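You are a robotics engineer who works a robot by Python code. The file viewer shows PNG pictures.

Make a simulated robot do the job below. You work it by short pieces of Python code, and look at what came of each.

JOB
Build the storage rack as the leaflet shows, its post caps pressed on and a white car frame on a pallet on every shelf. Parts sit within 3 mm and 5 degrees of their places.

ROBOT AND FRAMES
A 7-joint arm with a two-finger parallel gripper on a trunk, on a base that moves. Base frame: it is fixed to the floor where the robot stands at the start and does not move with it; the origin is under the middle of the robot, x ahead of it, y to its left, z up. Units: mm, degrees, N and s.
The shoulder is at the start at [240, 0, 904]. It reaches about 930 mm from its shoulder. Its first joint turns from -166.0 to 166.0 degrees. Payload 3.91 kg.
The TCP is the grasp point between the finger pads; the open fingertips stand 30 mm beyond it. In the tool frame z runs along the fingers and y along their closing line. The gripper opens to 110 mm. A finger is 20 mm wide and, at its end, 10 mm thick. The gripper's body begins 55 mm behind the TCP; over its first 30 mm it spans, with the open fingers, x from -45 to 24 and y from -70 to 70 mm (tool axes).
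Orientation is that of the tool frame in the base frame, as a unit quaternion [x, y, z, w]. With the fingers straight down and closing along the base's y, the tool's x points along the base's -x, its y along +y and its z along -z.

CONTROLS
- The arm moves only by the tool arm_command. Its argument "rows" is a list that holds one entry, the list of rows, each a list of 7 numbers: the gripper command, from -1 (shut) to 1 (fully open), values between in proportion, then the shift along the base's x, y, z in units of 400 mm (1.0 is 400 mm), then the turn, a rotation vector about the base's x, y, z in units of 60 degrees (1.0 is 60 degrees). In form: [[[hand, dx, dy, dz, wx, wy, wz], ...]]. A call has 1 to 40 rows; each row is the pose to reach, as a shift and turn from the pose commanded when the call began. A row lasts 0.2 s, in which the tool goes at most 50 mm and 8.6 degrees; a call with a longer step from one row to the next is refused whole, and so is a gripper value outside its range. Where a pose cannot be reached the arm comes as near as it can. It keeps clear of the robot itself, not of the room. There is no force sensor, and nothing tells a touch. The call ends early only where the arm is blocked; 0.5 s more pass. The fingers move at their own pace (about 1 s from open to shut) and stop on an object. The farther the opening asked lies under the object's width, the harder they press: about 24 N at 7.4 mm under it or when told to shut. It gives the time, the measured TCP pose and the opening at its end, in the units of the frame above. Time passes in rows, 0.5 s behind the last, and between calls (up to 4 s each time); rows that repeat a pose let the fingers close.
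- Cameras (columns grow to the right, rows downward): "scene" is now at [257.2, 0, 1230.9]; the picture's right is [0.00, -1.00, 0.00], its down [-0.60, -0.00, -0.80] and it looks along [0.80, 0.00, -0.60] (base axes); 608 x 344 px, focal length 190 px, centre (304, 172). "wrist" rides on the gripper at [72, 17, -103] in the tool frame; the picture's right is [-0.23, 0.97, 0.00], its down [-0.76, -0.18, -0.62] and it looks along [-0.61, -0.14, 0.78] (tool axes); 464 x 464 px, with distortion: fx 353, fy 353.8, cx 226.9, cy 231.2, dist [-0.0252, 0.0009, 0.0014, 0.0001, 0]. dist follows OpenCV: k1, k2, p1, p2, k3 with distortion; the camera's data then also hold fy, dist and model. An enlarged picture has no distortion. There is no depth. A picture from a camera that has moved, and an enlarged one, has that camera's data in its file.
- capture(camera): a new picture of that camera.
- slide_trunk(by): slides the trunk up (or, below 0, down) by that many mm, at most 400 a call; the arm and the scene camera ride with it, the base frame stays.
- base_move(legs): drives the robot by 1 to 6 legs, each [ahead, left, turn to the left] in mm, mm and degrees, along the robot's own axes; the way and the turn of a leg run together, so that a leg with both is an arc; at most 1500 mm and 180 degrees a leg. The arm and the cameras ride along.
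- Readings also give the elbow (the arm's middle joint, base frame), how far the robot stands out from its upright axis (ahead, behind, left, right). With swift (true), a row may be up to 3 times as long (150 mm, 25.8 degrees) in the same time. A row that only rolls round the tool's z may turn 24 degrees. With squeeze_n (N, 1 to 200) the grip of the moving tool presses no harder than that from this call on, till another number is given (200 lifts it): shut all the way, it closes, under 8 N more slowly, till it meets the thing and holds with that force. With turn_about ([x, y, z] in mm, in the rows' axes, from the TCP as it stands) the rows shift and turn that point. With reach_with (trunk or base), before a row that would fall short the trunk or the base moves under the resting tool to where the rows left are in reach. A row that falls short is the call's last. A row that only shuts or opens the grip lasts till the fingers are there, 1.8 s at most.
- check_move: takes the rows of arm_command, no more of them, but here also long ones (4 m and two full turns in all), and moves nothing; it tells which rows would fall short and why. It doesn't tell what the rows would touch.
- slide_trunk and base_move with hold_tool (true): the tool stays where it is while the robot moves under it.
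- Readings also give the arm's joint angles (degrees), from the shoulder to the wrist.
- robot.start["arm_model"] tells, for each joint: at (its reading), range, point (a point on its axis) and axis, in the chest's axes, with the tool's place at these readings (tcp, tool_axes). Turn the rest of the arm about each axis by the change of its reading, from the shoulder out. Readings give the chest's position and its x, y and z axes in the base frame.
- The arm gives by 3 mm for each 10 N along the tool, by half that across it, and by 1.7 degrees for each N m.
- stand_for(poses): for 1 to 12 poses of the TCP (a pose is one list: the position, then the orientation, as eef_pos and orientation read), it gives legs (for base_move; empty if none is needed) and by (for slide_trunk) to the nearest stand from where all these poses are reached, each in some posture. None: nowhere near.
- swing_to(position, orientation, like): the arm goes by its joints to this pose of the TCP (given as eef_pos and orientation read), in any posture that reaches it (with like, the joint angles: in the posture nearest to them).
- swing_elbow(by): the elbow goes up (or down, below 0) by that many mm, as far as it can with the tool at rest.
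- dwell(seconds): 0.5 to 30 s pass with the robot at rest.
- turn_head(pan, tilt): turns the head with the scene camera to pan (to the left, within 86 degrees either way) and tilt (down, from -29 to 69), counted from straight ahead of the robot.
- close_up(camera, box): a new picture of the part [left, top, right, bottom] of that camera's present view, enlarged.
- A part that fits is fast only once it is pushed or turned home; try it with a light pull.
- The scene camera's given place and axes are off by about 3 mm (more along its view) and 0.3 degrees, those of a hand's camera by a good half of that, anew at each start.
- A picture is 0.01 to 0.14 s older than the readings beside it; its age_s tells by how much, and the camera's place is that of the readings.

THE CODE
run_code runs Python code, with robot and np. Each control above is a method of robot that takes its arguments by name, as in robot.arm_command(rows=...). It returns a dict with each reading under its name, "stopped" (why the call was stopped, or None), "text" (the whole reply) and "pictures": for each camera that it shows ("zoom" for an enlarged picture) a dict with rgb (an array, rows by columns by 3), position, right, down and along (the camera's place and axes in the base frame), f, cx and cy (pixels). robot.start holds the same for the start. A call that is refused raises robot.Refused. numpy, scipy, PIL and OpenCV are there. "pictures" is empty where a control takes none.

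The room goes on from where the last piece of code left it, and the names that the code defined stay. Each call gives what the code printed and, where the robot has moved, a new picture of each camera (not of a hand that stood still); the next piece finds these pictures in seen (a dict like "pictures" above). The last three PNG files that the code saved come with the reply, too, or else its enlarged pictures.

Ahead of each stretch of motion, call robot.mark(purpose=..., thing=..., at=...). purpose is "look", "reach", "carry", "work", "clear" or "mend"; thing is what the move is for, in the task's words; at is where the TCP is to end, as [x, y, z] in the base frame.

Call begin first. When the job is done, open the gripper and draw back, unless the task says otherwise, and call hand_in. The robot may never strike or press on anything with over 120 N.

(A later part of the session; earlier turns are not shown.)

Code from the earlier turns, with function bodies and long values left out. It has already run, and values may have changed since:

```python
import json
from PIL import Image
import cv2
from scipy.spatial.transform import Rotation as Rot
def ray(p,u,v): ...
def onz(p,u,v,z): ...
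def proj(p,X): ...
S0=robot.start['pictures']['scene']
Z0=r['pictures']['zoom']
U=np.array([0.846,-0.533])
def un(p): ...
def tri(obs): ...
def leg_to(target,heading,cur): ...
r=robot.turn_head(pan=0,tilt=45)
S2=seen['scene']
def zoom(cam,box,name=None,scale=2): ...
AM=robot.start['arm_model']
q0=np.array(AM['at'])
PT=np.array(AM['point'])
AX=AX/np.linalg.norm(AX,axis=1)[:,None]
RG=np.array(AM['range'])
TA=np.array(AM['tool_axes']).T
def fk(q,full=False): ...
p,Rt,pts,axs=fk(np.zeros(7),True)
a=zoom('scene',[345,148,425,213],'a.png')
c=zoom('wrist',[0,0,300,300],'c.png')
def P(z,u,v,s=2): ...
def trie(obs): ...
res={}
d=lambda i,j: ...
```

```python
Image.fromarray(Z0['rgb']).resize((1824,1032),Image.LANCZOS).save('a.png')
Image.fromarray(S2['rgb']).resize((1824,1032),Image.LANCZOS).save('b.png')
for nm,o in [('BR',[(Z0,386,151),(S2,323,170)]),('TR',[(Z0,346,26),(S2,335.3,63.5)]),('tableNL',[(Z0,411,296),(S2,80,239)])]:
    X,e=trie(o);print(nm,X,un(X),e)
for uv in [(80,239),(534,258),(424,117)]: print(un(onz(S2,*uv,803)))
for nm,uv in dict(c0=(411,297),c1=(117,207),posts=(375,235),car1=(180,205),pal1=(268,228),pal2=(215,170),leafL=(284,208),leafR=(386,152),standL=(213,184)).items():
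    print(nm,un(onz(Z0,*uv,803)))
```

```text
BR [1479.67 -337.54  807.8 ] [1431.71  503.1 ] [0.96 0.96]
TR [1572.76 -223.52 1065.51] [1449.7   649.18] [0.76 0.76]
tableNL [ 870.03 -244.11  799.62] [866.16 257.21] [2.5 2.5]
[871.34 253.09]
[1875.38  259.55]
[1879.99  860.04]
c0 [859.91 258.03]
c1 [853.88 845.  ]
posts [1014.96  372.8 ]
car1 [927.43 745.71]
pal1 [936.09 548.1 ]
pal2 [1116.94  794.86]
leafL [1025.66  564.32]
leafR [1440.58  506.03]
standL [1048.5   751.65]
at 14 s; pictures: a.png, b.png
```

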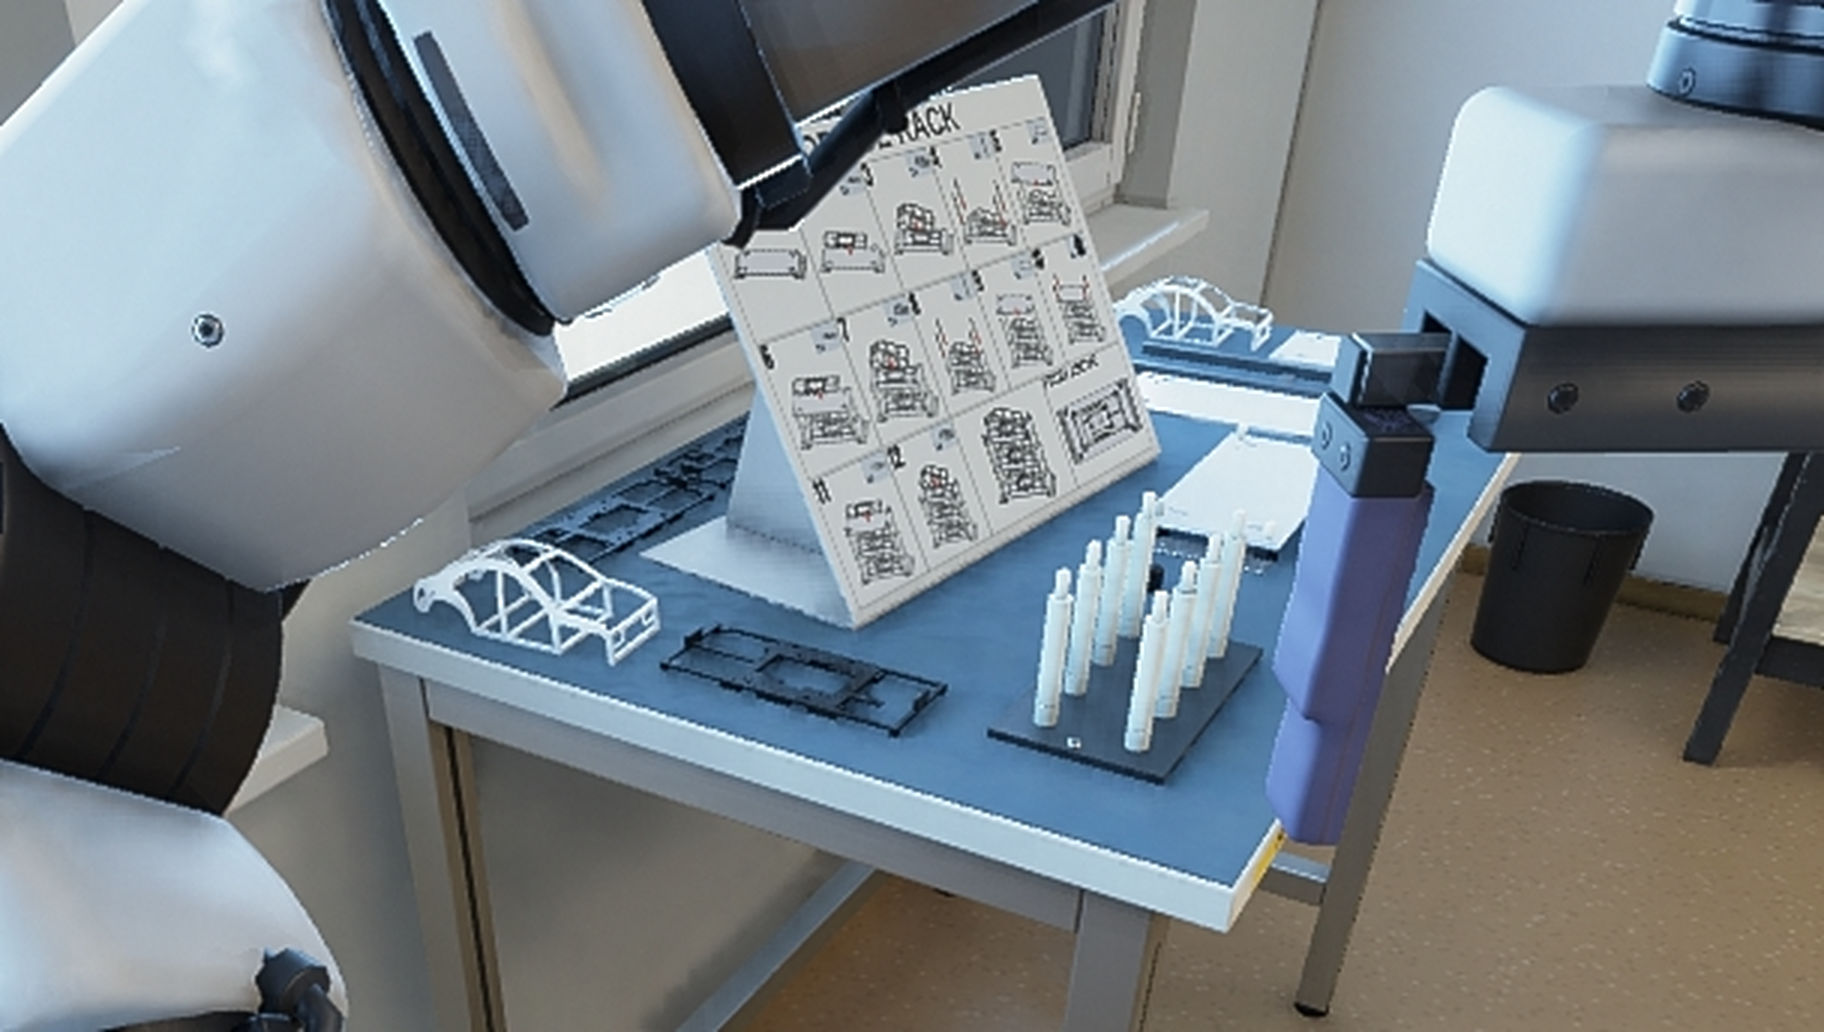

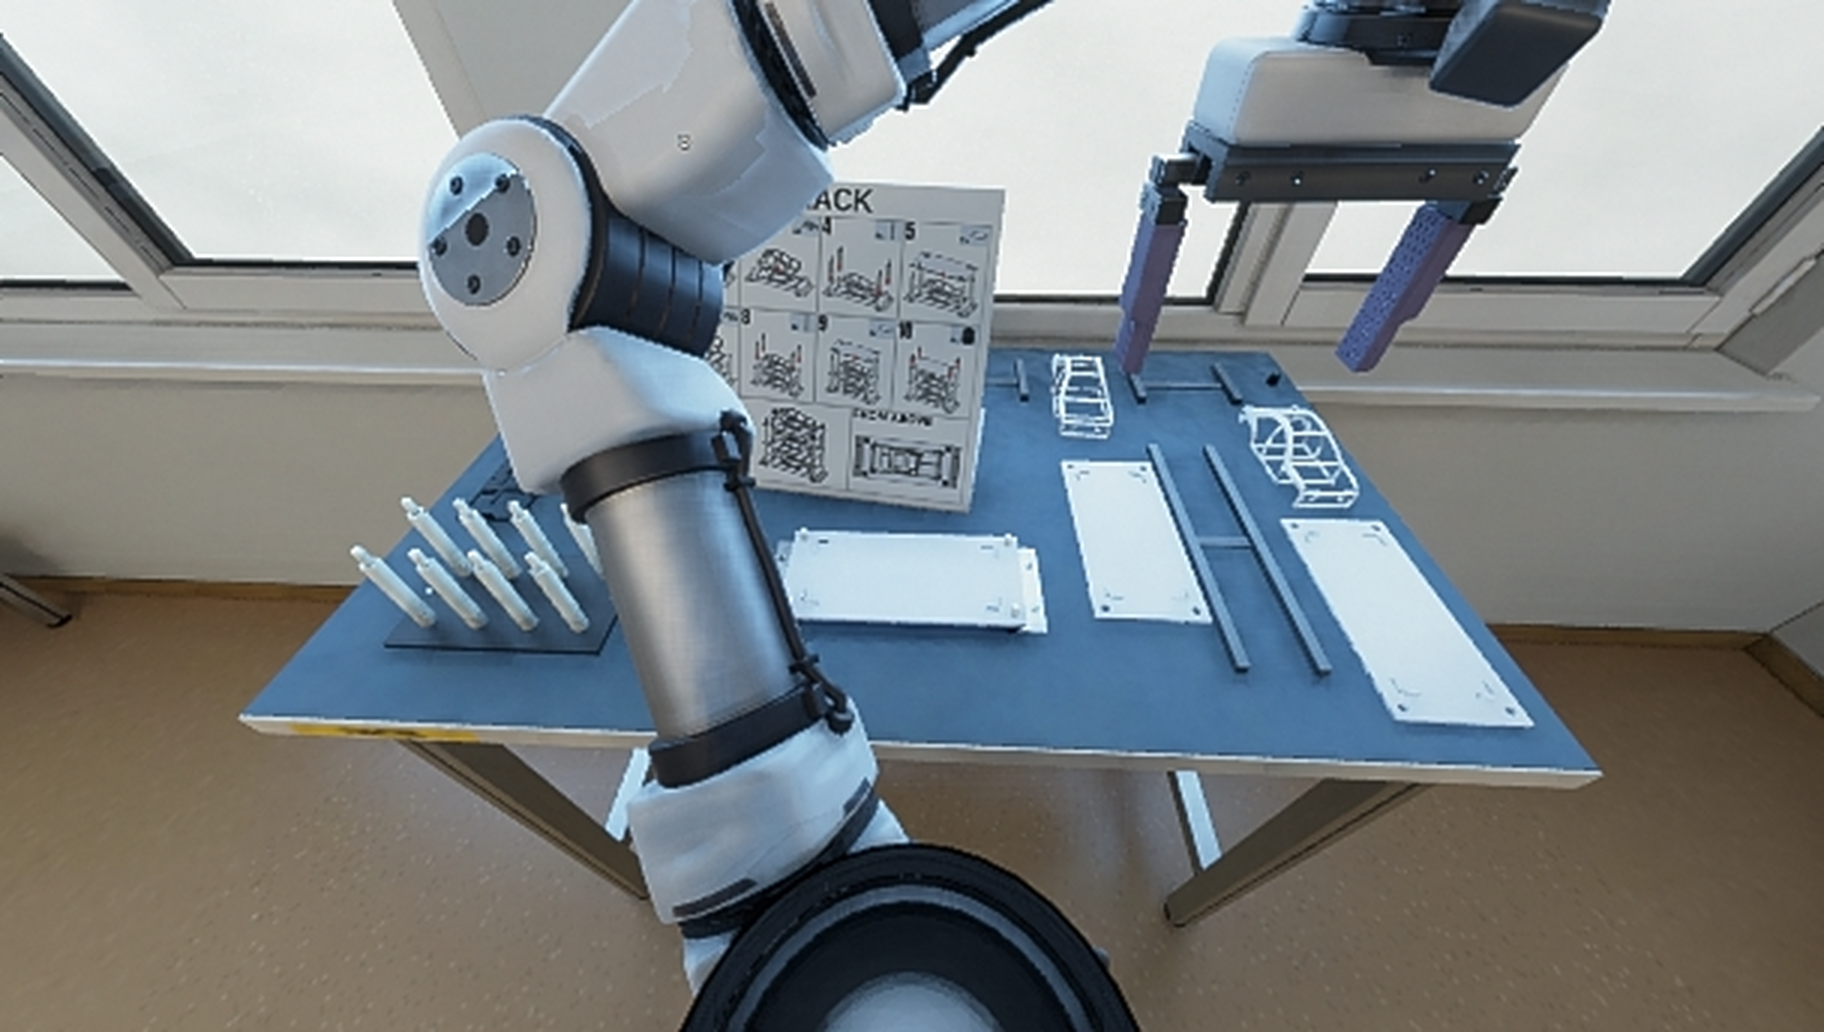

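```python
import os,glob
print(sorted(os.listdir('.')))
im=Image.open('006_zoom.png');print(im.info)
def load(fn):
    im=Image.open(fn); 
    for k,v in im.info.items():
        try: d=json.loads(v)
        except Exception: continue
        if isinstance(d,dict):
            d={a:(np.array(b) if isinstance(b,list) else b) for a,b in d.items()}; d['rgb']=np.array(im.convert('RGB')); return d
TH=np.degrees(np.arctan2(U[1],U[0])); U=U/np.linalg.norm(U); N=np.array([-U[1],U[0]])
RT=Rot.from_euler('z',TH,degrees=True).as_matrix()   # table frame -> base
def W(p): return RT@np.array(p,float)
def T(p): return RT.T@np.array(p,float)
def ortho(p,u0,u1,n0,n1,z,s=2,grid=50):
    uu,nn=np.meshgrid(np.arange(u0,u1,1/s),np.arange(n1,n0,-1/s))
    X=np.c_[uu.ravel(),nn.ravel(),np.full(uu.size,z)]@RT.T
    uv=proj(p,X).astype(np.float32)
    img=cv2.remap(p['rgb'],uv[:,0].reshape(uu.shape),uv[:,1].reshape(uu.shape),cv2.INTER_CUBIC).copy()
    if grid:
        for u in np.arange(np.ceil(u0/grid)*grid,u1,grid):
            x=int(round((u-u0)*s)); cv2.line(img,(x,0),(x,12),(255,0,0),1); cv2.putText(img,str(int(u)),(x+2,22),0,0.4,(255,0,0),1)
            for n in np.arange(np.ceil(n0/grid)*grid,n1,grid):
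                cv2.drawMarker(img,(x,int(round((n1-n)*s))),(255,0,0),0,5,1)
        for n in np.arange(np.ceil(n0/grid)*grid,n1,grid):
            y=int(round((n1-n)*s)); cv2.putText(img,str(int(n)),(2,y-2),0,0.4,(255,0,0),1)
    return img
Image.fromarray(ortho(Z0,840,1500,240,900,803,1.6)).save('a.png')
Z6=load('006_zoom.png')
if Z6: Image.fromarray(ortho(Z6,840,1500,240,900,803,1.6)).save('b.png')
Image.fromarray(ortho(S2,840,1920,240,900,803,1.4)).save('c.png')
```

```text
['.link', '.mark', '.new', '.shown', 'a.png', 'b.png', 'c.png', 'now.json', 'pics', 'printed.txt', 's.png']
Traceback (most recent call last):
  File "code12", line 4, in <module>
    im=Image.open('006_zoom.png');print(im.info)
FileNotFoundError: [Errno 2] No such file or directory: '006_zoom.png'
at 14 s; pictures: none, as the robot has not moved
```

```python
print(sorted(os.listdir('pics')))
def load(fn):
    im=Image.open(fn); print({k:str(v)[:200] for k,v in im.info.items()})
    for k,v in im.info.items():
        try: d=json.loads(v)
        except Exception: continue
        if isinstance(d,dict):
            d={a:(np.array(b) if isinstance(b,list) else b) for a,b in d.items()}; d['rgb']=np.array(im.convert('RGB')); return d
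TH=np.degrees(np.arctan2(U[1],U[0])); U=U/np.linalg.norm(U); N=np.array([-U[1],U[0]])
RT=Rot.from_euler('z',TH,degrees=True).as_matrix()   # table frame -> base
def W(p): return RT@np.array(p,float)
def T(p): return RT.T@np.array(p,float)
def ortho(p,u0,u1,n0,n1,z,s=2,grid=50):
    uu,nn=np.meshgrid(np.arange(u0,u1,1/s),np.arange(n1,n0,-1/s))
    X=np.c_[uu.ravel(),nn.ravel(),np.full(uu.size,z)]@RT.T
    uv=proj(p,X).astype(np.float32)
    img=cv2.remap(p['rgb'],uv[:,0].reshape(uu.shape),uv[:,1].reshape(uu.shape),cv2.INTER_CUBIC).copy()
    if grid:
        for u in np.arange(np.ceil(u0/grid)*grid,u1,grid):
            x=int(round((u-u0)*s)); cv2.line(img,(x,0),(x,12),(255,0,0),1); cv2.putText(img,str(int(u)),(x+2,22),0,0.4,(255,0,0),1)
            for n in np.arange(np.ceil(n0/grid)*grid,n1,grid):
                cv2.drawMarker(img,(x,int(round((n1-n)*s))),(255,0,0),0,5,1)
        for n in np.arange(np.ceil(n0/grid)*grid,n1,grid):
            y=int(round((n1-n)*s)); cv2.putText(img,str(int(n)),(2,y-2),0,0.4,(255,0,0),1)
    return img
Image.fromarray(ortho(Z0,840,1500,240,900,803,1.6)).save('a.png')
Z6=load('pics/006_zoom.png') if os.path.exists('pics/006_zoom.png') else None
if Z6: Image.fromarray(ortho(Z6,840,1500,240,900,803,1.6)).save('b.png')
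Image.fromarray(ortho(S2,840,1920,240,900,803,1.4)).save('c.png')
```

```text
['000_scene.json', '000_scene.png', '000_wrist.json', '000_wrist.png', '001_scene.json', '001_scene.png', '001_wrist.json', '001_wrist.png', '002_zoom.json', '002_zoom.png', '004_scene.json', '004_scene.png', '004_wrist.json', '004_wrist.png', '005_zoom.json', '005_zoom.png', '006_zoom.json', '006_zoom.png', '009_scene.json', '009_scene.png', '009_wrist.json', '009_wrist.png', '010_zoom.json', '010_zoom.png', '011_zoom.json', '011_zoom.png', '012_zoom.json', '012_zoom.png', '013_zoom.json', '013_zoom.png', '014_zoom.json', '014_zoom.png', '015_zoom.json', '015_zoom.png', '016_zoom.json', '016_zoom.png', '017_zoom.json', '017_zoom.png', '018_zoom.json', '018_zoom.png']
{}
at 14 s; pictures: a.png, c.png
```

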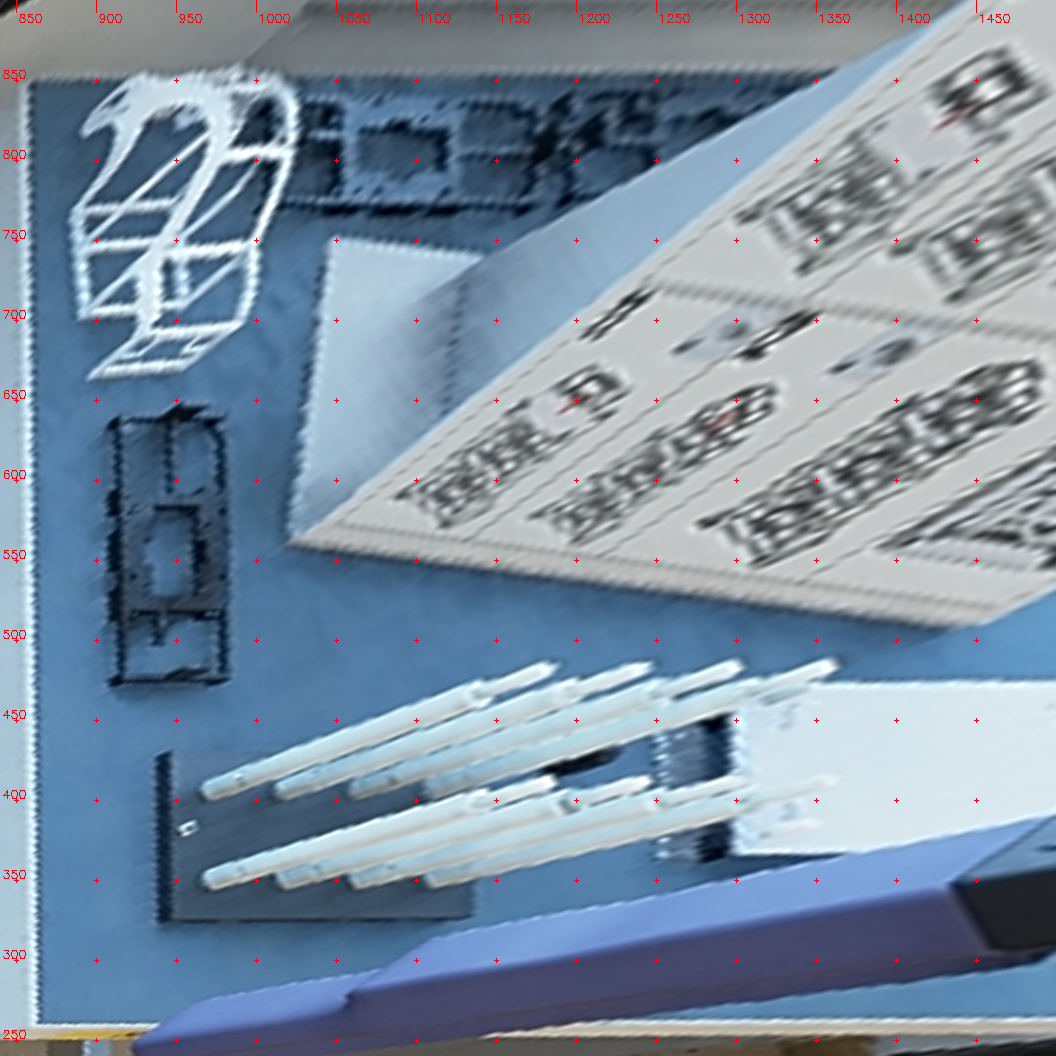

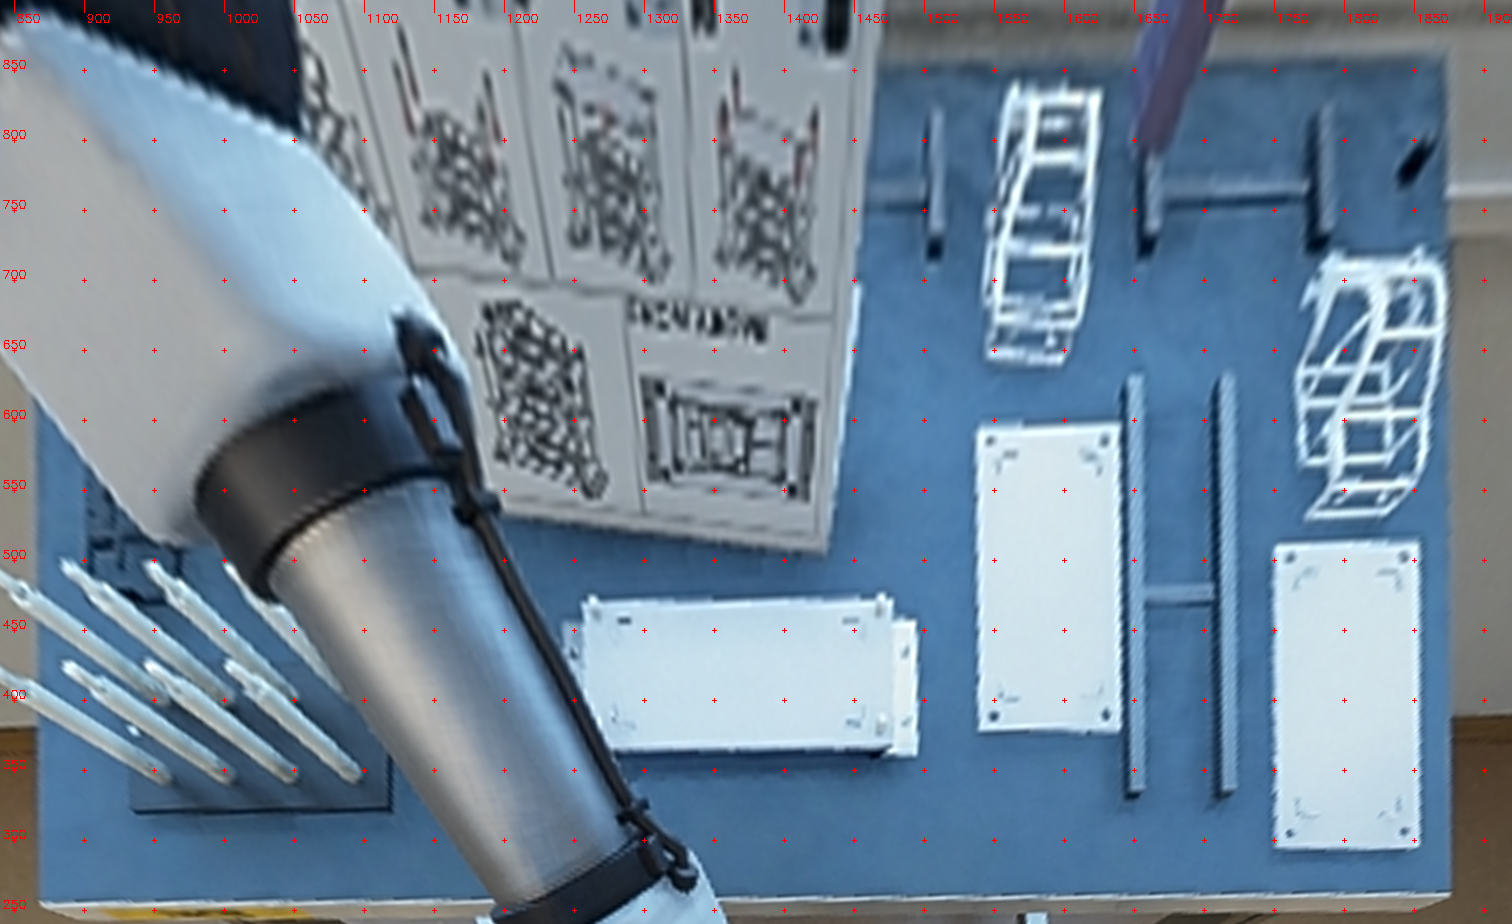

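```python
def load(name):
    d=json.load(open(f'pics/{name}.json')); d={a:(np.array(b) if isinstance(b,list) else b) for a,b in d.items()}
    d['rgb']=np.array(Image.open(f'pics/{name}.png').convert('RGB')); return d
print('wall',[un(onz(S0,*uv,0)) for uv in [(140,343),(210,275)]],[un(onz(S2,*uv,0)) for uv in [(50,196),(560,213)]])
# analytic IK with swivel
L1=np.hypot(360,35.36); off=np.degrees(np.arctan2(35.36,360))
SH=np.array([100.,0,0])
def Rz(a): a=np.radians(a);return np.array([[np.cos(a),-np.sin(a),0],[np.sin(a),np.cos(a),0],[0,0,1]])
def Ry(a): a=np.radians(a);return np.array([[np.cos(a),0,np.sin(a)],[0,1,0],[-np.sin(a),0,np.cos(a)]])
def Rx(a): a=np.radians(a);return np.array([[1,0,0],[0,np.cos(a),-np.sin(a)],[0,np.sin(a),np.cos(a)]])
T0=np.diag([-1.,1,-1])
def zyz(M):
    out=[]
    b=np.degrees(np.arccos(np.clip(M[2,2],-1,1)))
    for s in (1,-1):
        a=np.degrees(np.arctan2(s*M[1,2],s*M[0,2])); c=np.degrees(np.arctan2(s*M[2,1],-s*M[2,0]))
        out.append((-a,-s*b,-c))
    return out
def ik(p,R,psis=range(-180,180,5)):
    w=p-R[:,2]*205-SH; d=np.linalg.norm(w)
    if d>2*L1-1: return []
    q4=180-2*np.degrees(np.arcsin(d/2/L1))+2*off
    e0=np.array([35.36,0,-360]); w0=e0+Ry(-q4)@np.array([-35.36,0,-360])
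    a0=w0/np.linalg.norm(w0); b0=e0-a0*(e0@a0); b0/=np.linalg.norm(b0); F0=np.c_[a0,b0,np.cross(a0,b0)]
    a=w/d; up=np.array([0,0,1.])-a*a[2]; up/=np.linalg.norm(up); lf=np.cross(up,a)
    out=[]
    for ps in psis:
        b=up*np.cos(np.radians(ps))+lf*np.sin(np.radians(ps))   # psi>0: elbow to the left
        Rs=np.c_[a,b,np.cross(a,b)]@F0.T
        for q123 in zyz(Rs):
            Rw=(Rs@Ry(-q4)).T@R@T0.T
            for q567 in zyz(Rw):
                q=np.array([*q123,q4,*q567])
                m=min((q-RG[:,0]).min(),(RG[:,1]-q).min())
                if m>0: out.append((ps,q,m,SH+Rs@e0,SH+w))
    return out
pp,RR=fk(q0); 
for s in ik(pp,RR,range(-180,180,2)): 
    if abs(s[1]-q0).max()<10: print(s)
def Rtool(yaw):  # table frame; yaw = direction in which the wrist camera looks (tool -x)
    return Rz(yaw)@T0
LB=np.array([[1026,564,803],[1432,503,803],[1452,649,1068],[1046,710,1068.]])
gs=np.linspace(0,1,28); LP=np.array([LB[0]+(LB[1]-LB[0])*a+(LB[3]-LB[0])*b for a in gs for b in gs])
def segd(Pn,a,b):
    ab=b-a;t=np.clip((Pn-a)@ab/(ab@ab),0,1);return np.linalg.norm(Pn-a-t[:,None]*ab,axis=1).min()
def postures(p,R,base,zc,step=10):
    Rb=Rz(base[2]); c=np.array([base[0],base[1],zc])+Rb@[140,0,0]
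    out=[]
    for ps,q,m,e,w in ik(Rb.T@(np.array(p,float)-c),Rb.T@R,range(-180,180,step)):
        e=c+Rb@e;w=c+Rb@w;s=c+Rb@SH
        cl=min(segd(LP,s,e)-60,segd(LP,e,w)-50,segd(LP,e,e+1e-3)-75)
        out.append((ps,q,m,cl,e))
    return out
def best(p,R,base,zc):
    o=[x for x in postures(p,R,base,zc) if x[2]>3]
    return max(o,key=lambda x:x[3]) if o else None
for base in [(1100,-105,90),(900,-105,90),(800,-100,75),(700,-70,65),(600,10,50),(520,150,40),(500,300,30),(500,450,20),(1100,0,90),(1000,50,90),(1275,50,90)]:
    print(base)
    for nm,p,yaw in [('B',(1090,805,835),0),('C',(1275,805,835),0),('rack',(1365,412,940),0)]:
        b=max([x for x in [best(p,Rtool(yaw),base,zc) for zc in (1160,1080,1000)] if x],key=lambda x:x[3],default=None)
        print('  ',nm,None if b is None else (b[0],b[1].round(),round(b[3]),b[4].round()))
```

```text
wall [array([ -2.75, 951.24]), array([386.08, 942.11])] [array([-699.22,  925.26]), array([3265.65,  958.43])]
(82, array([-34.31, 123.66,  50.49, 100.91,  44.89, 114.52,  90.67]), np.float64(0.33803116916898546), array([352.58, 139.32, 218.27]), array([ 381.32, -177.48,  390.5 ]))
(1100, -105, 90)
   B (-40, array([  15.,   99., -140.,   51.,  134.,  -61.,  109.]), -29, array([1173.,  488., 1192.]))
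   C (40, array([   2.,   95.,  141.,   39., -136.,  -66.,   62.]), -30, array([1137.,  495., 1165.]))
   rack (-110, array([ 107.,   71.,  -83.,  127.,   79., -107.,  108.]), 204, array([1438.,   71., 1048.]))
(900, -105, 90)
   B (100, array([ -5.,  90.,  79.,  42., -82., -97.,  53.]), -30, array([ 904.,  497., 1003.]))
   C None
   rack (-100, array([ 103.,   94.,  -72.,   90.,   94., -108.,   78.]), 204, array([1257.,   85., 1034.]))
(800, -100, 75)
   B (100, array([-12.,  90.,  80.,  32., -81., -96.,  56.]), -35, array([ 916.,  489., 1009.]))
   C None
   rack (-120, array([  85.,   69.,  -68.,   86.,   66., -109.,   68.]), 204, array([1203.,  105., 1043.]))
(700, -70, 65)
   B (100, array([-13.,  91.,  80.,  24., -81., -95.,  55.]), -33, array([ 910.,  492., 1013.]))
   C None
   rack (-130, array([  69.,   66.,  -57.,   72.,   55., -111.,   54.]), 204, array([1141.,  151., 1034.]))
(600, 10, 50)
   B (110, array([ -31.,   86.,   70.,   41.,  -72., -100.,   41.]), -5, array([845., 544., 988.]))
   C None
   rack (-120, array([  59.,   74.,  -65.,   64.,   63., -104.,   48.]), 204, array([1105.,  172., 1072.]))
(520, 150, 40)
   B (120, array([ -43.,   77.,   63.,   69.,  -67., -110.,   21.]), 32, array([781., 651., 933.]))
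   C None
   rack (-60, array([  55.,  102., -118.,   56.,  117.,  -75.,   34.]), 204, array([1055.,  242., 1221.]))
(500, 300, 30)
   B (110, array([ -60.,   79.,   73.,   94.,  -79., -107.,   -1.]), 50, array([744., 775., 939.]))
   C (120, array([ -25.,   81.,   61.,   48.,  -63., -105.,   13.]), 5, array([939., 696., 963.]))
   rack (-140, array([  51.,   66.,  -45.,   61.,   44., -112.,   20.]), 204, array([1033.,  319., 1037.]))
(500, 450, 20)
   B (80, array([-71.,  90., 108., 110., -83., -74., -20.]), 54, array([ 755.,  892., 1146.]))
   C (110, array([ -42.,   81.,   72.,   75.,  -76., -105.,  -10.]), 81, array([924., 831., 955.]))
   rack (-130, array([  56.,   69.,  -55.,   63.,   54., -108.,   14.]), 204, array([1021.,  354., 1051.]))
(1100, 0, 90)
   B (-40, array([  27.,  111., -138.,   85.,  123.,  -49.,  126.]), 2, array([1234.,  560., 1263.]))
   C (40, array([  -8.,  109.,  138.,   78., -126.,  -51.,   41.]), 12, array([1074.,  589., 1250.]))
   rack (-80, array([126.,  98., -96., 139.,  91., -80., 103.]), 204, array([1409.,   59., 1209.]))
(1000, 50, 90)
   B (110, array([ -37.,   78.,   73.,   98.,  -80., -108.,   32.]), 17, array([815., 594., 935.]))
   C (40, array([   2.,  109.,  138.,   80., -125.,  -50.,   29.]), 24, array([1036.,  637., 1254.]))
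   rack (-80, array([134.,  98., -97., 127.,  92., -80.,  82.]), 204, array([1280.,   66., 1206.]))
(1275, 50, 90)
   B (-40, array([  10.,  112., -137.,   90.,  121.,  -47.,  148.]), 22, array([1308.,  633., 1271.]))
   C (-40, array([  32.,  114., -137.,   97.,  117.,  -45.,  133.]), 34, array([1434.,  590., 1284.]))
   rack None
at 14 s; pictures: none, as the robot has not moved
```

```python
from scipy.spatial.transform import Slerp
ST={}
def upd(r):
    if 'eef_pos' in r:
        ST['r']=r; ST['p']=T(r['eef_pos']); ST['R']=RT.T@Rot.from_quat(r['orientation']).as_matrix(); ST['w']=r['gripper_width']
    return r
def yawof(R): return np.degrees(np.arctan2(-R[1,0],-R[0,0]))
def base_T():
    x,y,h=ST['r']['robot x, y, heading']; p=T([x,y,0]); return (p[0],p[1],h-TH)
def show():
    r=ST['r'];R=ST['R']
    print('t',r['time_s'],'p',ST['p'],'yaw %.2f'%yawof(R),'zaxis deg',np.degrees(R[:2,2]),'w',ST['w'],'| q',np.round(r['joint angles']),'elb',T(r['elbow']).round(),'chest z',r['chest position'][2],'base',np.round(base_T(),1),'stopped',r['stopped'])
    known=('time_s','eef_pos','orientation','gripper_width','joint angles','elbow','trunk travel','robot x','stands out','chest ','head pan')
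    for l in r['text'].split('\n'):
        if l.strip() and not l.startswith(known): print('  !!',l)
def mark(purpose,thing,at): robot.mark(purpose=purpose,thing=thing,at=[round(float(v),1) for v in W(at)])
ST['g']=110.
upd(r)
mark('reach','first pallet',[943,500,960])
upd(robot.slide_trunk(by=230,hold_tool=True)); show()
```

```text
t 18.2 p [1557.44  357.52 1089.6 ] yaw 92.88 zaxis deg [0.05 0.1 ] w 110.1 | q [-38. 107.  69. 130.  64.  94.  84.] elb [1200.  351. 1253.] chest z 1134.7 base [1405.2 -171.3   93. ] stopped None
at 18 s; pictures: scene, wrist
```

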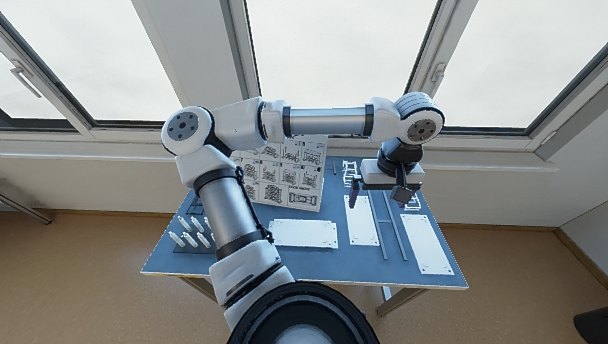

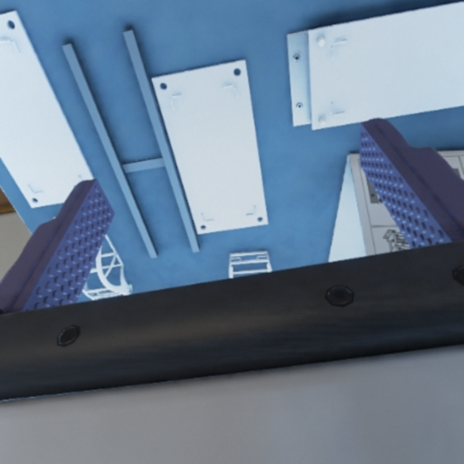

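```python
def psi_now():
    q=np.array(ST['r']['joint angles']);p,R,pts,axs=fk(q,True)
    w=pts[5]-SH;a=w/np.linalg.norm(w);up=np.array([0,0,1.])-a*a[2]; up/=np.linalg.norm(up); lf=np.cross(up,a);e=pts[3]-SH
    return np.degrees(np.arctan2(e@lf,e@up))
print(psi_now())
B=base_T();zc=ST['r']['chest position'][2]
def post(p,yaw,B=None,zc=None,ps=(60,80,100)):
    B=B or base_T(); zc=zc or ST['r']['chest position'][2]
    o=postures(p,Rtool(yaw),B,zc)
    print(p,yaw,'psi ok',[x[0] for x in o if x[0]>0][:1],[x[0] for x in o if x[0]>0][-1:])
    for x in o:
        if x[0] in ps: print('    ',x[0],x[1].round(),'clr',round(x[3]),'elb',x[4].round())
for p,y in [((943,555,835),90),((943,555,835),-90),((1365,412,855),0),((1365,412,855),180),((1365,412,855),90),((1575,730,850),90),((1575,730,850),-90),((1050,345,900),90),((1050,345,900),180)]: post(p,y,ps=(80,))
```

```text
82.44011149191051
(943, 555, 835) 90 psi ok [40] [170]
     80 [-67.  87. 103.  56. -95. -78.  15.] clr 106 elb [1066.  222. 1111.]
     80 [ -67.   87.  103.   56.   85.   78. -165.] clr 106 elb [1066.  222. 1111.]
(943, 555, 835) -90 psi ok [40] [170]
     80 [ -67.   87.  103.   56.  -95.  -78. -165.] clr 106 elb [1066.  222. 1111.]
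     80 [-67.  87. 103.  56.  85.  78.  15.] clr 106 elb [1066.  222. 1111.]
(1365, 412, 855) 0 psi ok [50] [120]
     80 [-66.  94. 105. 133. -83. -76.  26.] clr 162 elb [1068.  227. 1151.]
     80 [ -66.   94.  105.  133.   97.   76. -154.] clr 162 elb [1068.  227. 1151.]
(1365, 412, 855) 180 psi ok [50] [120]
     80 [ -66.   94.  105.  133.  -83.  -76. -154.] clr 162 elb [1068.  227. 1151.]
     80 [-66.  94. 105. 133.  97.  76.  26.] clr 162 elb [1068.  227. 1151.]
(1365, 412, 855) 90 psi ok [50] [120]
     80 [-66.  94. 105. 133. -83. -76. -64.] clr 162 elb [1068.  227. 1151.]
     80 [-66.  94. 105. 133.  97.  76. 116.] clr 162 elb [1068.  227. 1151.]
(1575, 730, 850) 90 psi ok [40] [170]
     80 [ -4.  88. 102.  46. -97. -80. -38.] clr 11 elb [1383.  429. 1113.]
     80 [ -4.  88. 102.  46.  83.  80. 142.] clr 11 elb [1383.  429. 1113.]
(1575, 730, 850) -90 psi ok [40] [170]
     80 [ -4.  88. 102.  46. -97. -80. 142.] clr 11 elb [1383.  429. 1113.]
     80 [ -4.  88. 102.  46.  83.  80. -38.] clr 11 elb [1383.  429. 1113.]
(1050, 345, 900) 90 psi ok [50] [120]
     80 [-105.   96.   99.  116.  -92.  -79.   -7.] clr 283 elb [1041.  -11. 1170.]
(1050, 345, 900) 180 psi ok [50] [120]
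     80 [-105.   96.   99.  116.  -92.  -79.  -97.] clr 283 elb [1041.  -11. 1170.]
     80 [-105.   96.   99.  116.   88.   79.   83.] clr 283 elb [1041.  -11. 1170.]
at 18 s; pictures: none, as the robot has not moved
```

```python
def gcmd(w): return float(np.clip(w/55.-1,-1,1))
def mkR(yaw,tilt=(0,0)):   # tilt: small rotation vector (deg) about the table's u,n axes
    return Rot.from_rotvec(np.radians([tilt[0],tilt[1],0])).as_matrix()@Rtool(yaw)
def plan(wps,v=42,wv=7.5,rad=40,acc=0.45,p0=None,R0=None,hold=0,vend=None):
    # wps: list of (p, yaw or R, opening); relative to the measured pose
    p0=ST['p'] if p0 is None else p0; R0=ST['R'] if R0 is None else R0
    Rl=[R0]+[mkR(w[1]) if np.isscalar(w[1]) else w[1] for w in wps]
    rv=[np.zeros(3)]
    for R in Rl[1:]:
        x=Rot.from_matrix(R@R0.T).as_rotvec(); n=np.linalg.norm(x)
        if n>1e-6:
            alt=x*(n-2*np.pi)/n
            if np.linalg.norm(alt-rv[-1])<np.linalg.norm(x-rv[-1]): x=alt
        rv.append(x)
    K=np.array([np.r_[p,np.degrees(r_)*v/wv,g] for p,r_,g in zip([p0]+[np.array(w[0],float) for w in wps],rv,[ST['g']]+[w[2] for w in wps])])
    dist=lambda a,b:max(np.linalg.norm((a-b)[:3]),np.linalg.norm((a-b)[3:6]),1e-6)
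    pts=[K[0]]
    rads=rad if not np.isscalar(rad) else [rad]*len(K)
    for i in range(1,len(K)-1):
        la,lb=dist(K[i],K[i-1]),dist(K[i],K[i+1]); ra=min(rads[i-1],la*(0.5 if i>1 else 0.8)); rb=min(rads[i-1],lb*(0.5 if i<len(K)-2 else 0.8))
        A=K[i]+(K[i-1]-K[i])*ra/la; C=K[i]+(K[i+1]-K[i])*rb/lb
        for t in np.linspace(0,1,12): pts.append((1-t)**2*A+2*t*(1-t)*K[i]+t*t*C)
    pts.append(K[-1]); pts=np.array(pts)
    s=np.r_[0,np.cumsum([dist(pts[i],pts[i+1]) for i in range(len(pts)-1)])]; L=s[-1]
    ss=np.linspace(0,L,400); a=acc*v; ae=a if vend is None else vend
    vel=np.minimum(v,np.minimum(np.sqrt(2*a*ss+1e-9),np.sqrt(2*ae*(L-ss)+1e-9)))
    vm=(vel[1:]+vel[:-1])/2; tt=np.r_[0,np.cumsum(np.diff(ss)/vm)]
    n=max(1,int(np.ceil(tt[-1]))); sk=np.interp(np.arange(1,n+1)*tt[-1]/n,tt,ss)
    Q=np.array([np.interp(sk,s,pts[:,j]) for j in range(7)]).T
    rows=[[gcmd(q[6]),*(W(q[:3]-p0)/400),*(W(q[3:6]*wv/v)/60)] for q in Q]
    rows+= [rows[-1]]*hold
    return [[float(x) for x in r_] for r_ in rows]
def go(wps,check=True,quiet=False,kw={},**k):
    rows=plan(wps,**k); assert len(rows)<=40,len(rows)
    if check:
        c=robot.check_move(rows=[rows]); 
        if not quiet: print('check:',c['text'][:300])
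    r=upd(robot.arm_command(rows=[rows],**kw)); ST['g']=wps[-1][2]
    if not quiet: show()
    return r
wps=[((1330,400,1060),160,105),((1050,440,1010),235,98),((950,530,970),265,95),((935,590,945),270,95)]
rows=plan(wps,rad=120); print(len(rows)); print(robot.check_move(rows=[rows]))
```

```text
27
{'stopped': None, 'text': 'every row is in reach', 'every row is in reach': '', 'pictures': {}}
at 18 s; pictures: scene, wrist
```

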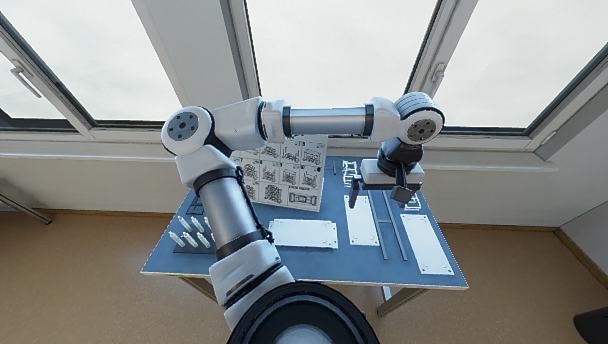

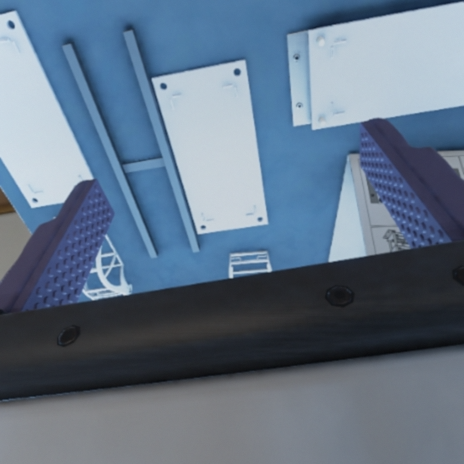

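```python
rackS3=zoom('scene',[255,205,356,262],'a.png'); lf=zoom('scene',[235,165,336,222],'b.png'); rackW3=zoom('wrist',[280,0,430,150],'c.png')
shW3a=zoom('wrist',[130,40,280,190]);shW3b=zoom('wrist',[150,150,280,280]); shS3=zoom('scene',[330,185,460,280]); rS3=zoom('scene',[325,150,440,215])
```

```text
at 18 s; pictures: a.png, b.png, c.png
```

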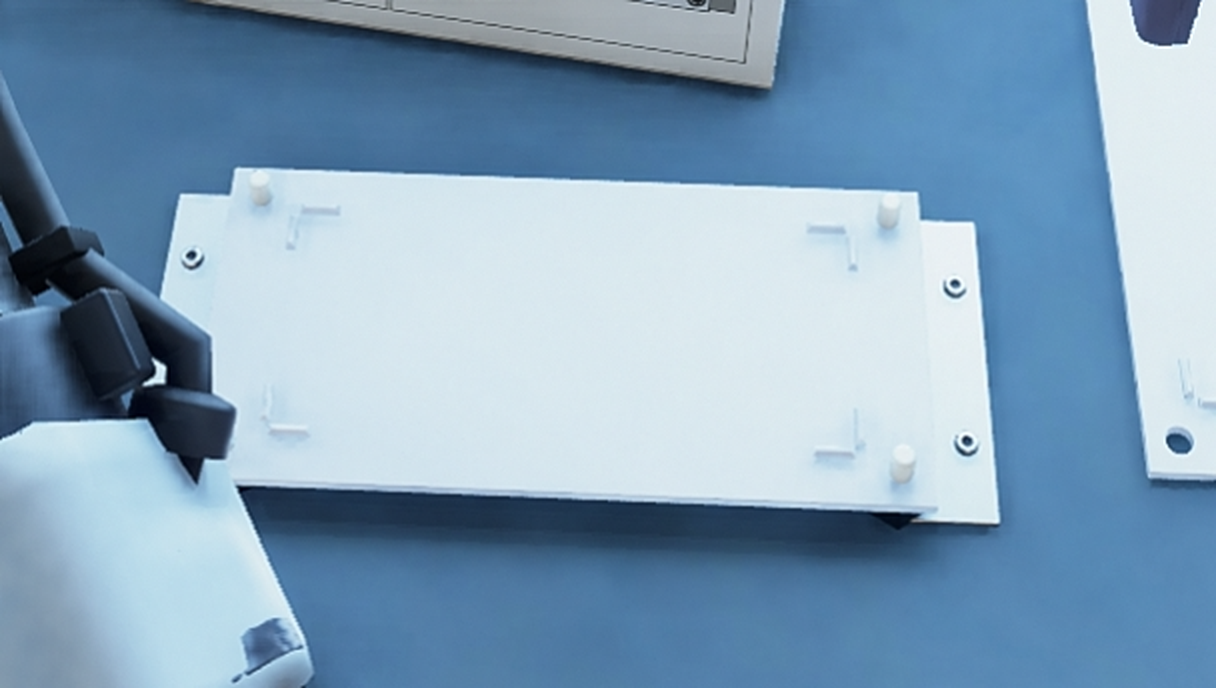

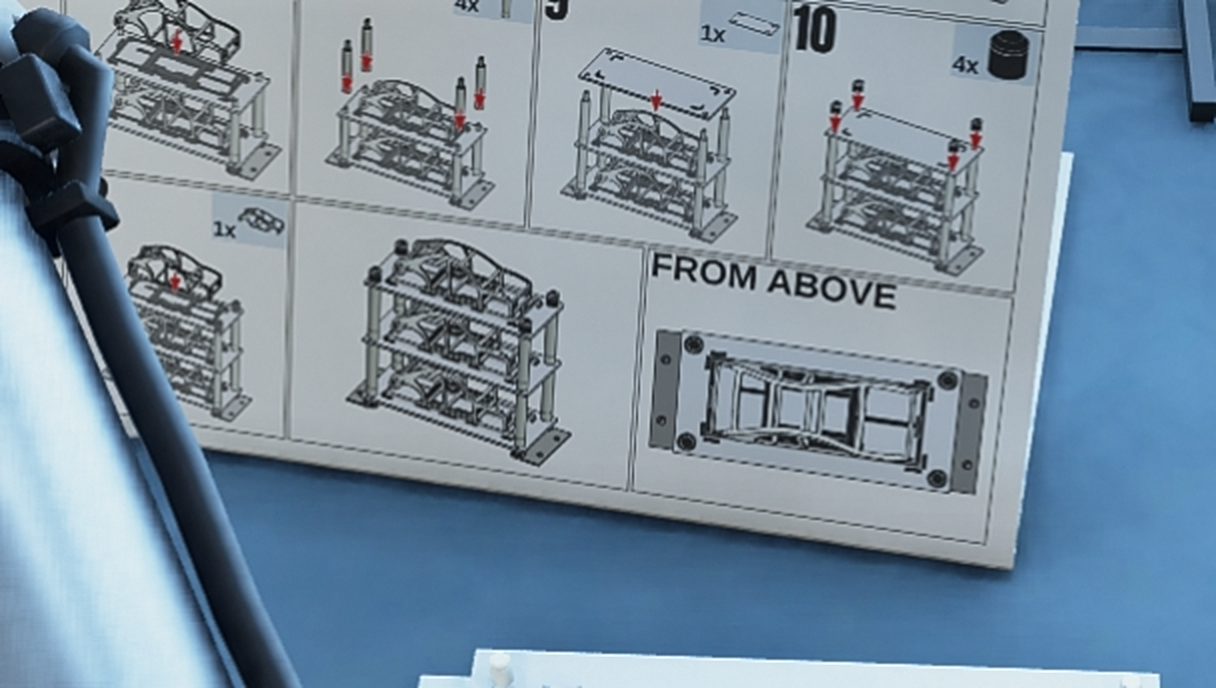

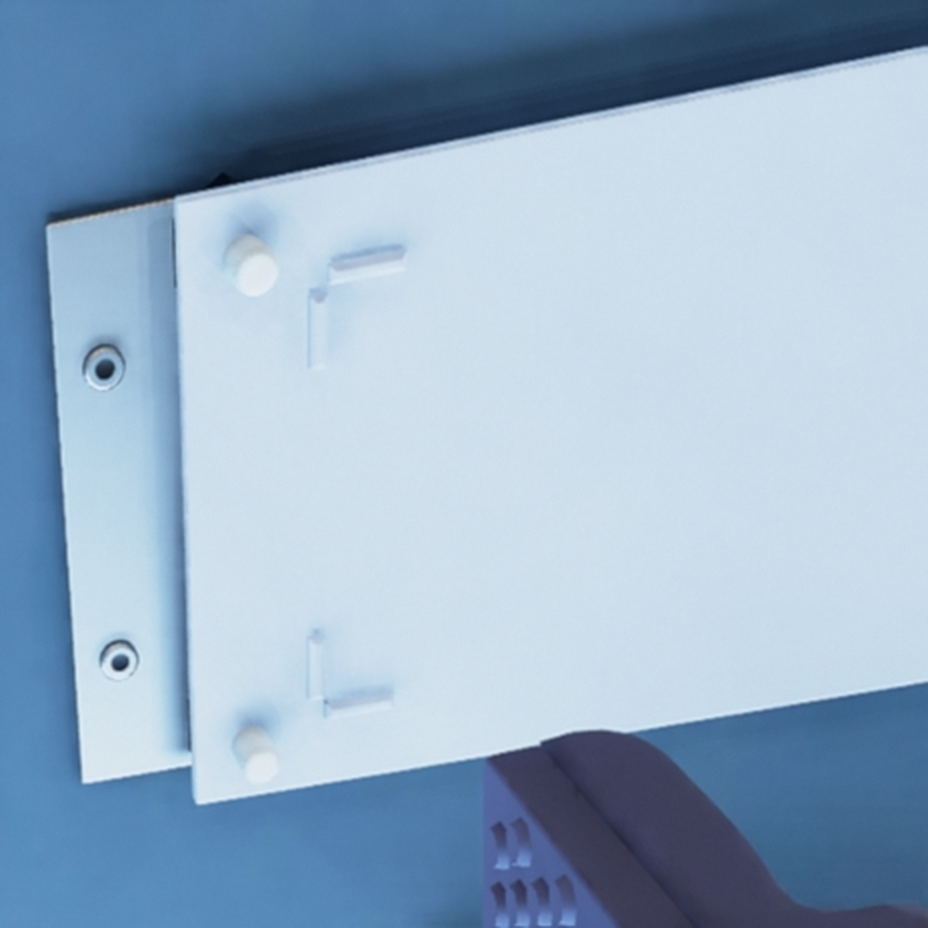

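```python
for z in (rackW3,shW3a,shW3b): z['tp']=ST['p'].copy(); z['tR']=ST['R'].copy(); z['cam']='wrist'
def zoom(cam,box,name=None,scale=2):
    z=robot.close_up(camera=cam,box=[int(round(b)) for b in box])['pictures']['zoom']
    z['tp']=ST['p'].copy(); z['tR']=ST['R'].copy(); z['cam']=cam
    if name:
        im=Image.fromarray(z['rgb']); im.resize((int(im.width*scale),int(im.height*scale)),Image.LANCZOS).save(name)
    return z
def cap(cam):
    z=robot.capture(camera=cam)['pictures'][cam]; z['tp']=ST['p'].copy(); z['tR']=ST['R'].copy(); z['cam']=cam; return z
mark('reach','first pallet',[935,590,945])
go(wps,rad=120)
```

```text
check: every row is in reach
t 24.1 p [934.21 590.34 946.8 ] yaw -90.15 zaxis deg [0.16 0.04] w 95.6 | q [-59.  94.  97.  42.  82.  88.  21.] elb [1093.  268. 1155.] chest z 1135.7 base [1405.2 -171.3   93. ] stopped None
  !! joints allow a turn about the tool's z of: [150.0, -190.0]
at 24 s; pictures: scene, wrist
```

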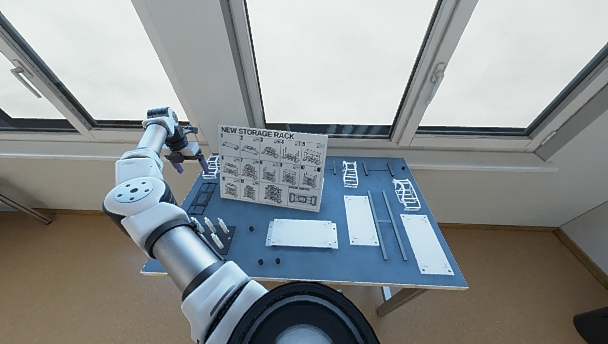

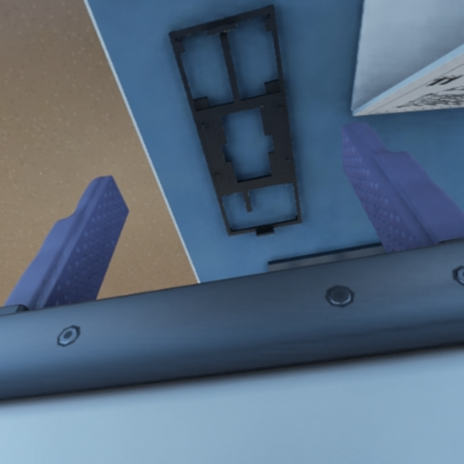

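```python
S4=cap('scene');W4=cap('wrist')
lf1=zoom('scene',[212,122,313,179],'a.png',3); lf2=zoom('scene',[212,155,313,212],'b.png',3); palA=zoom('wrist',[115,0,360,245],'c.png',2.5)
```

```text
at 24 s; pictures: a.png, b.png, c.png
```

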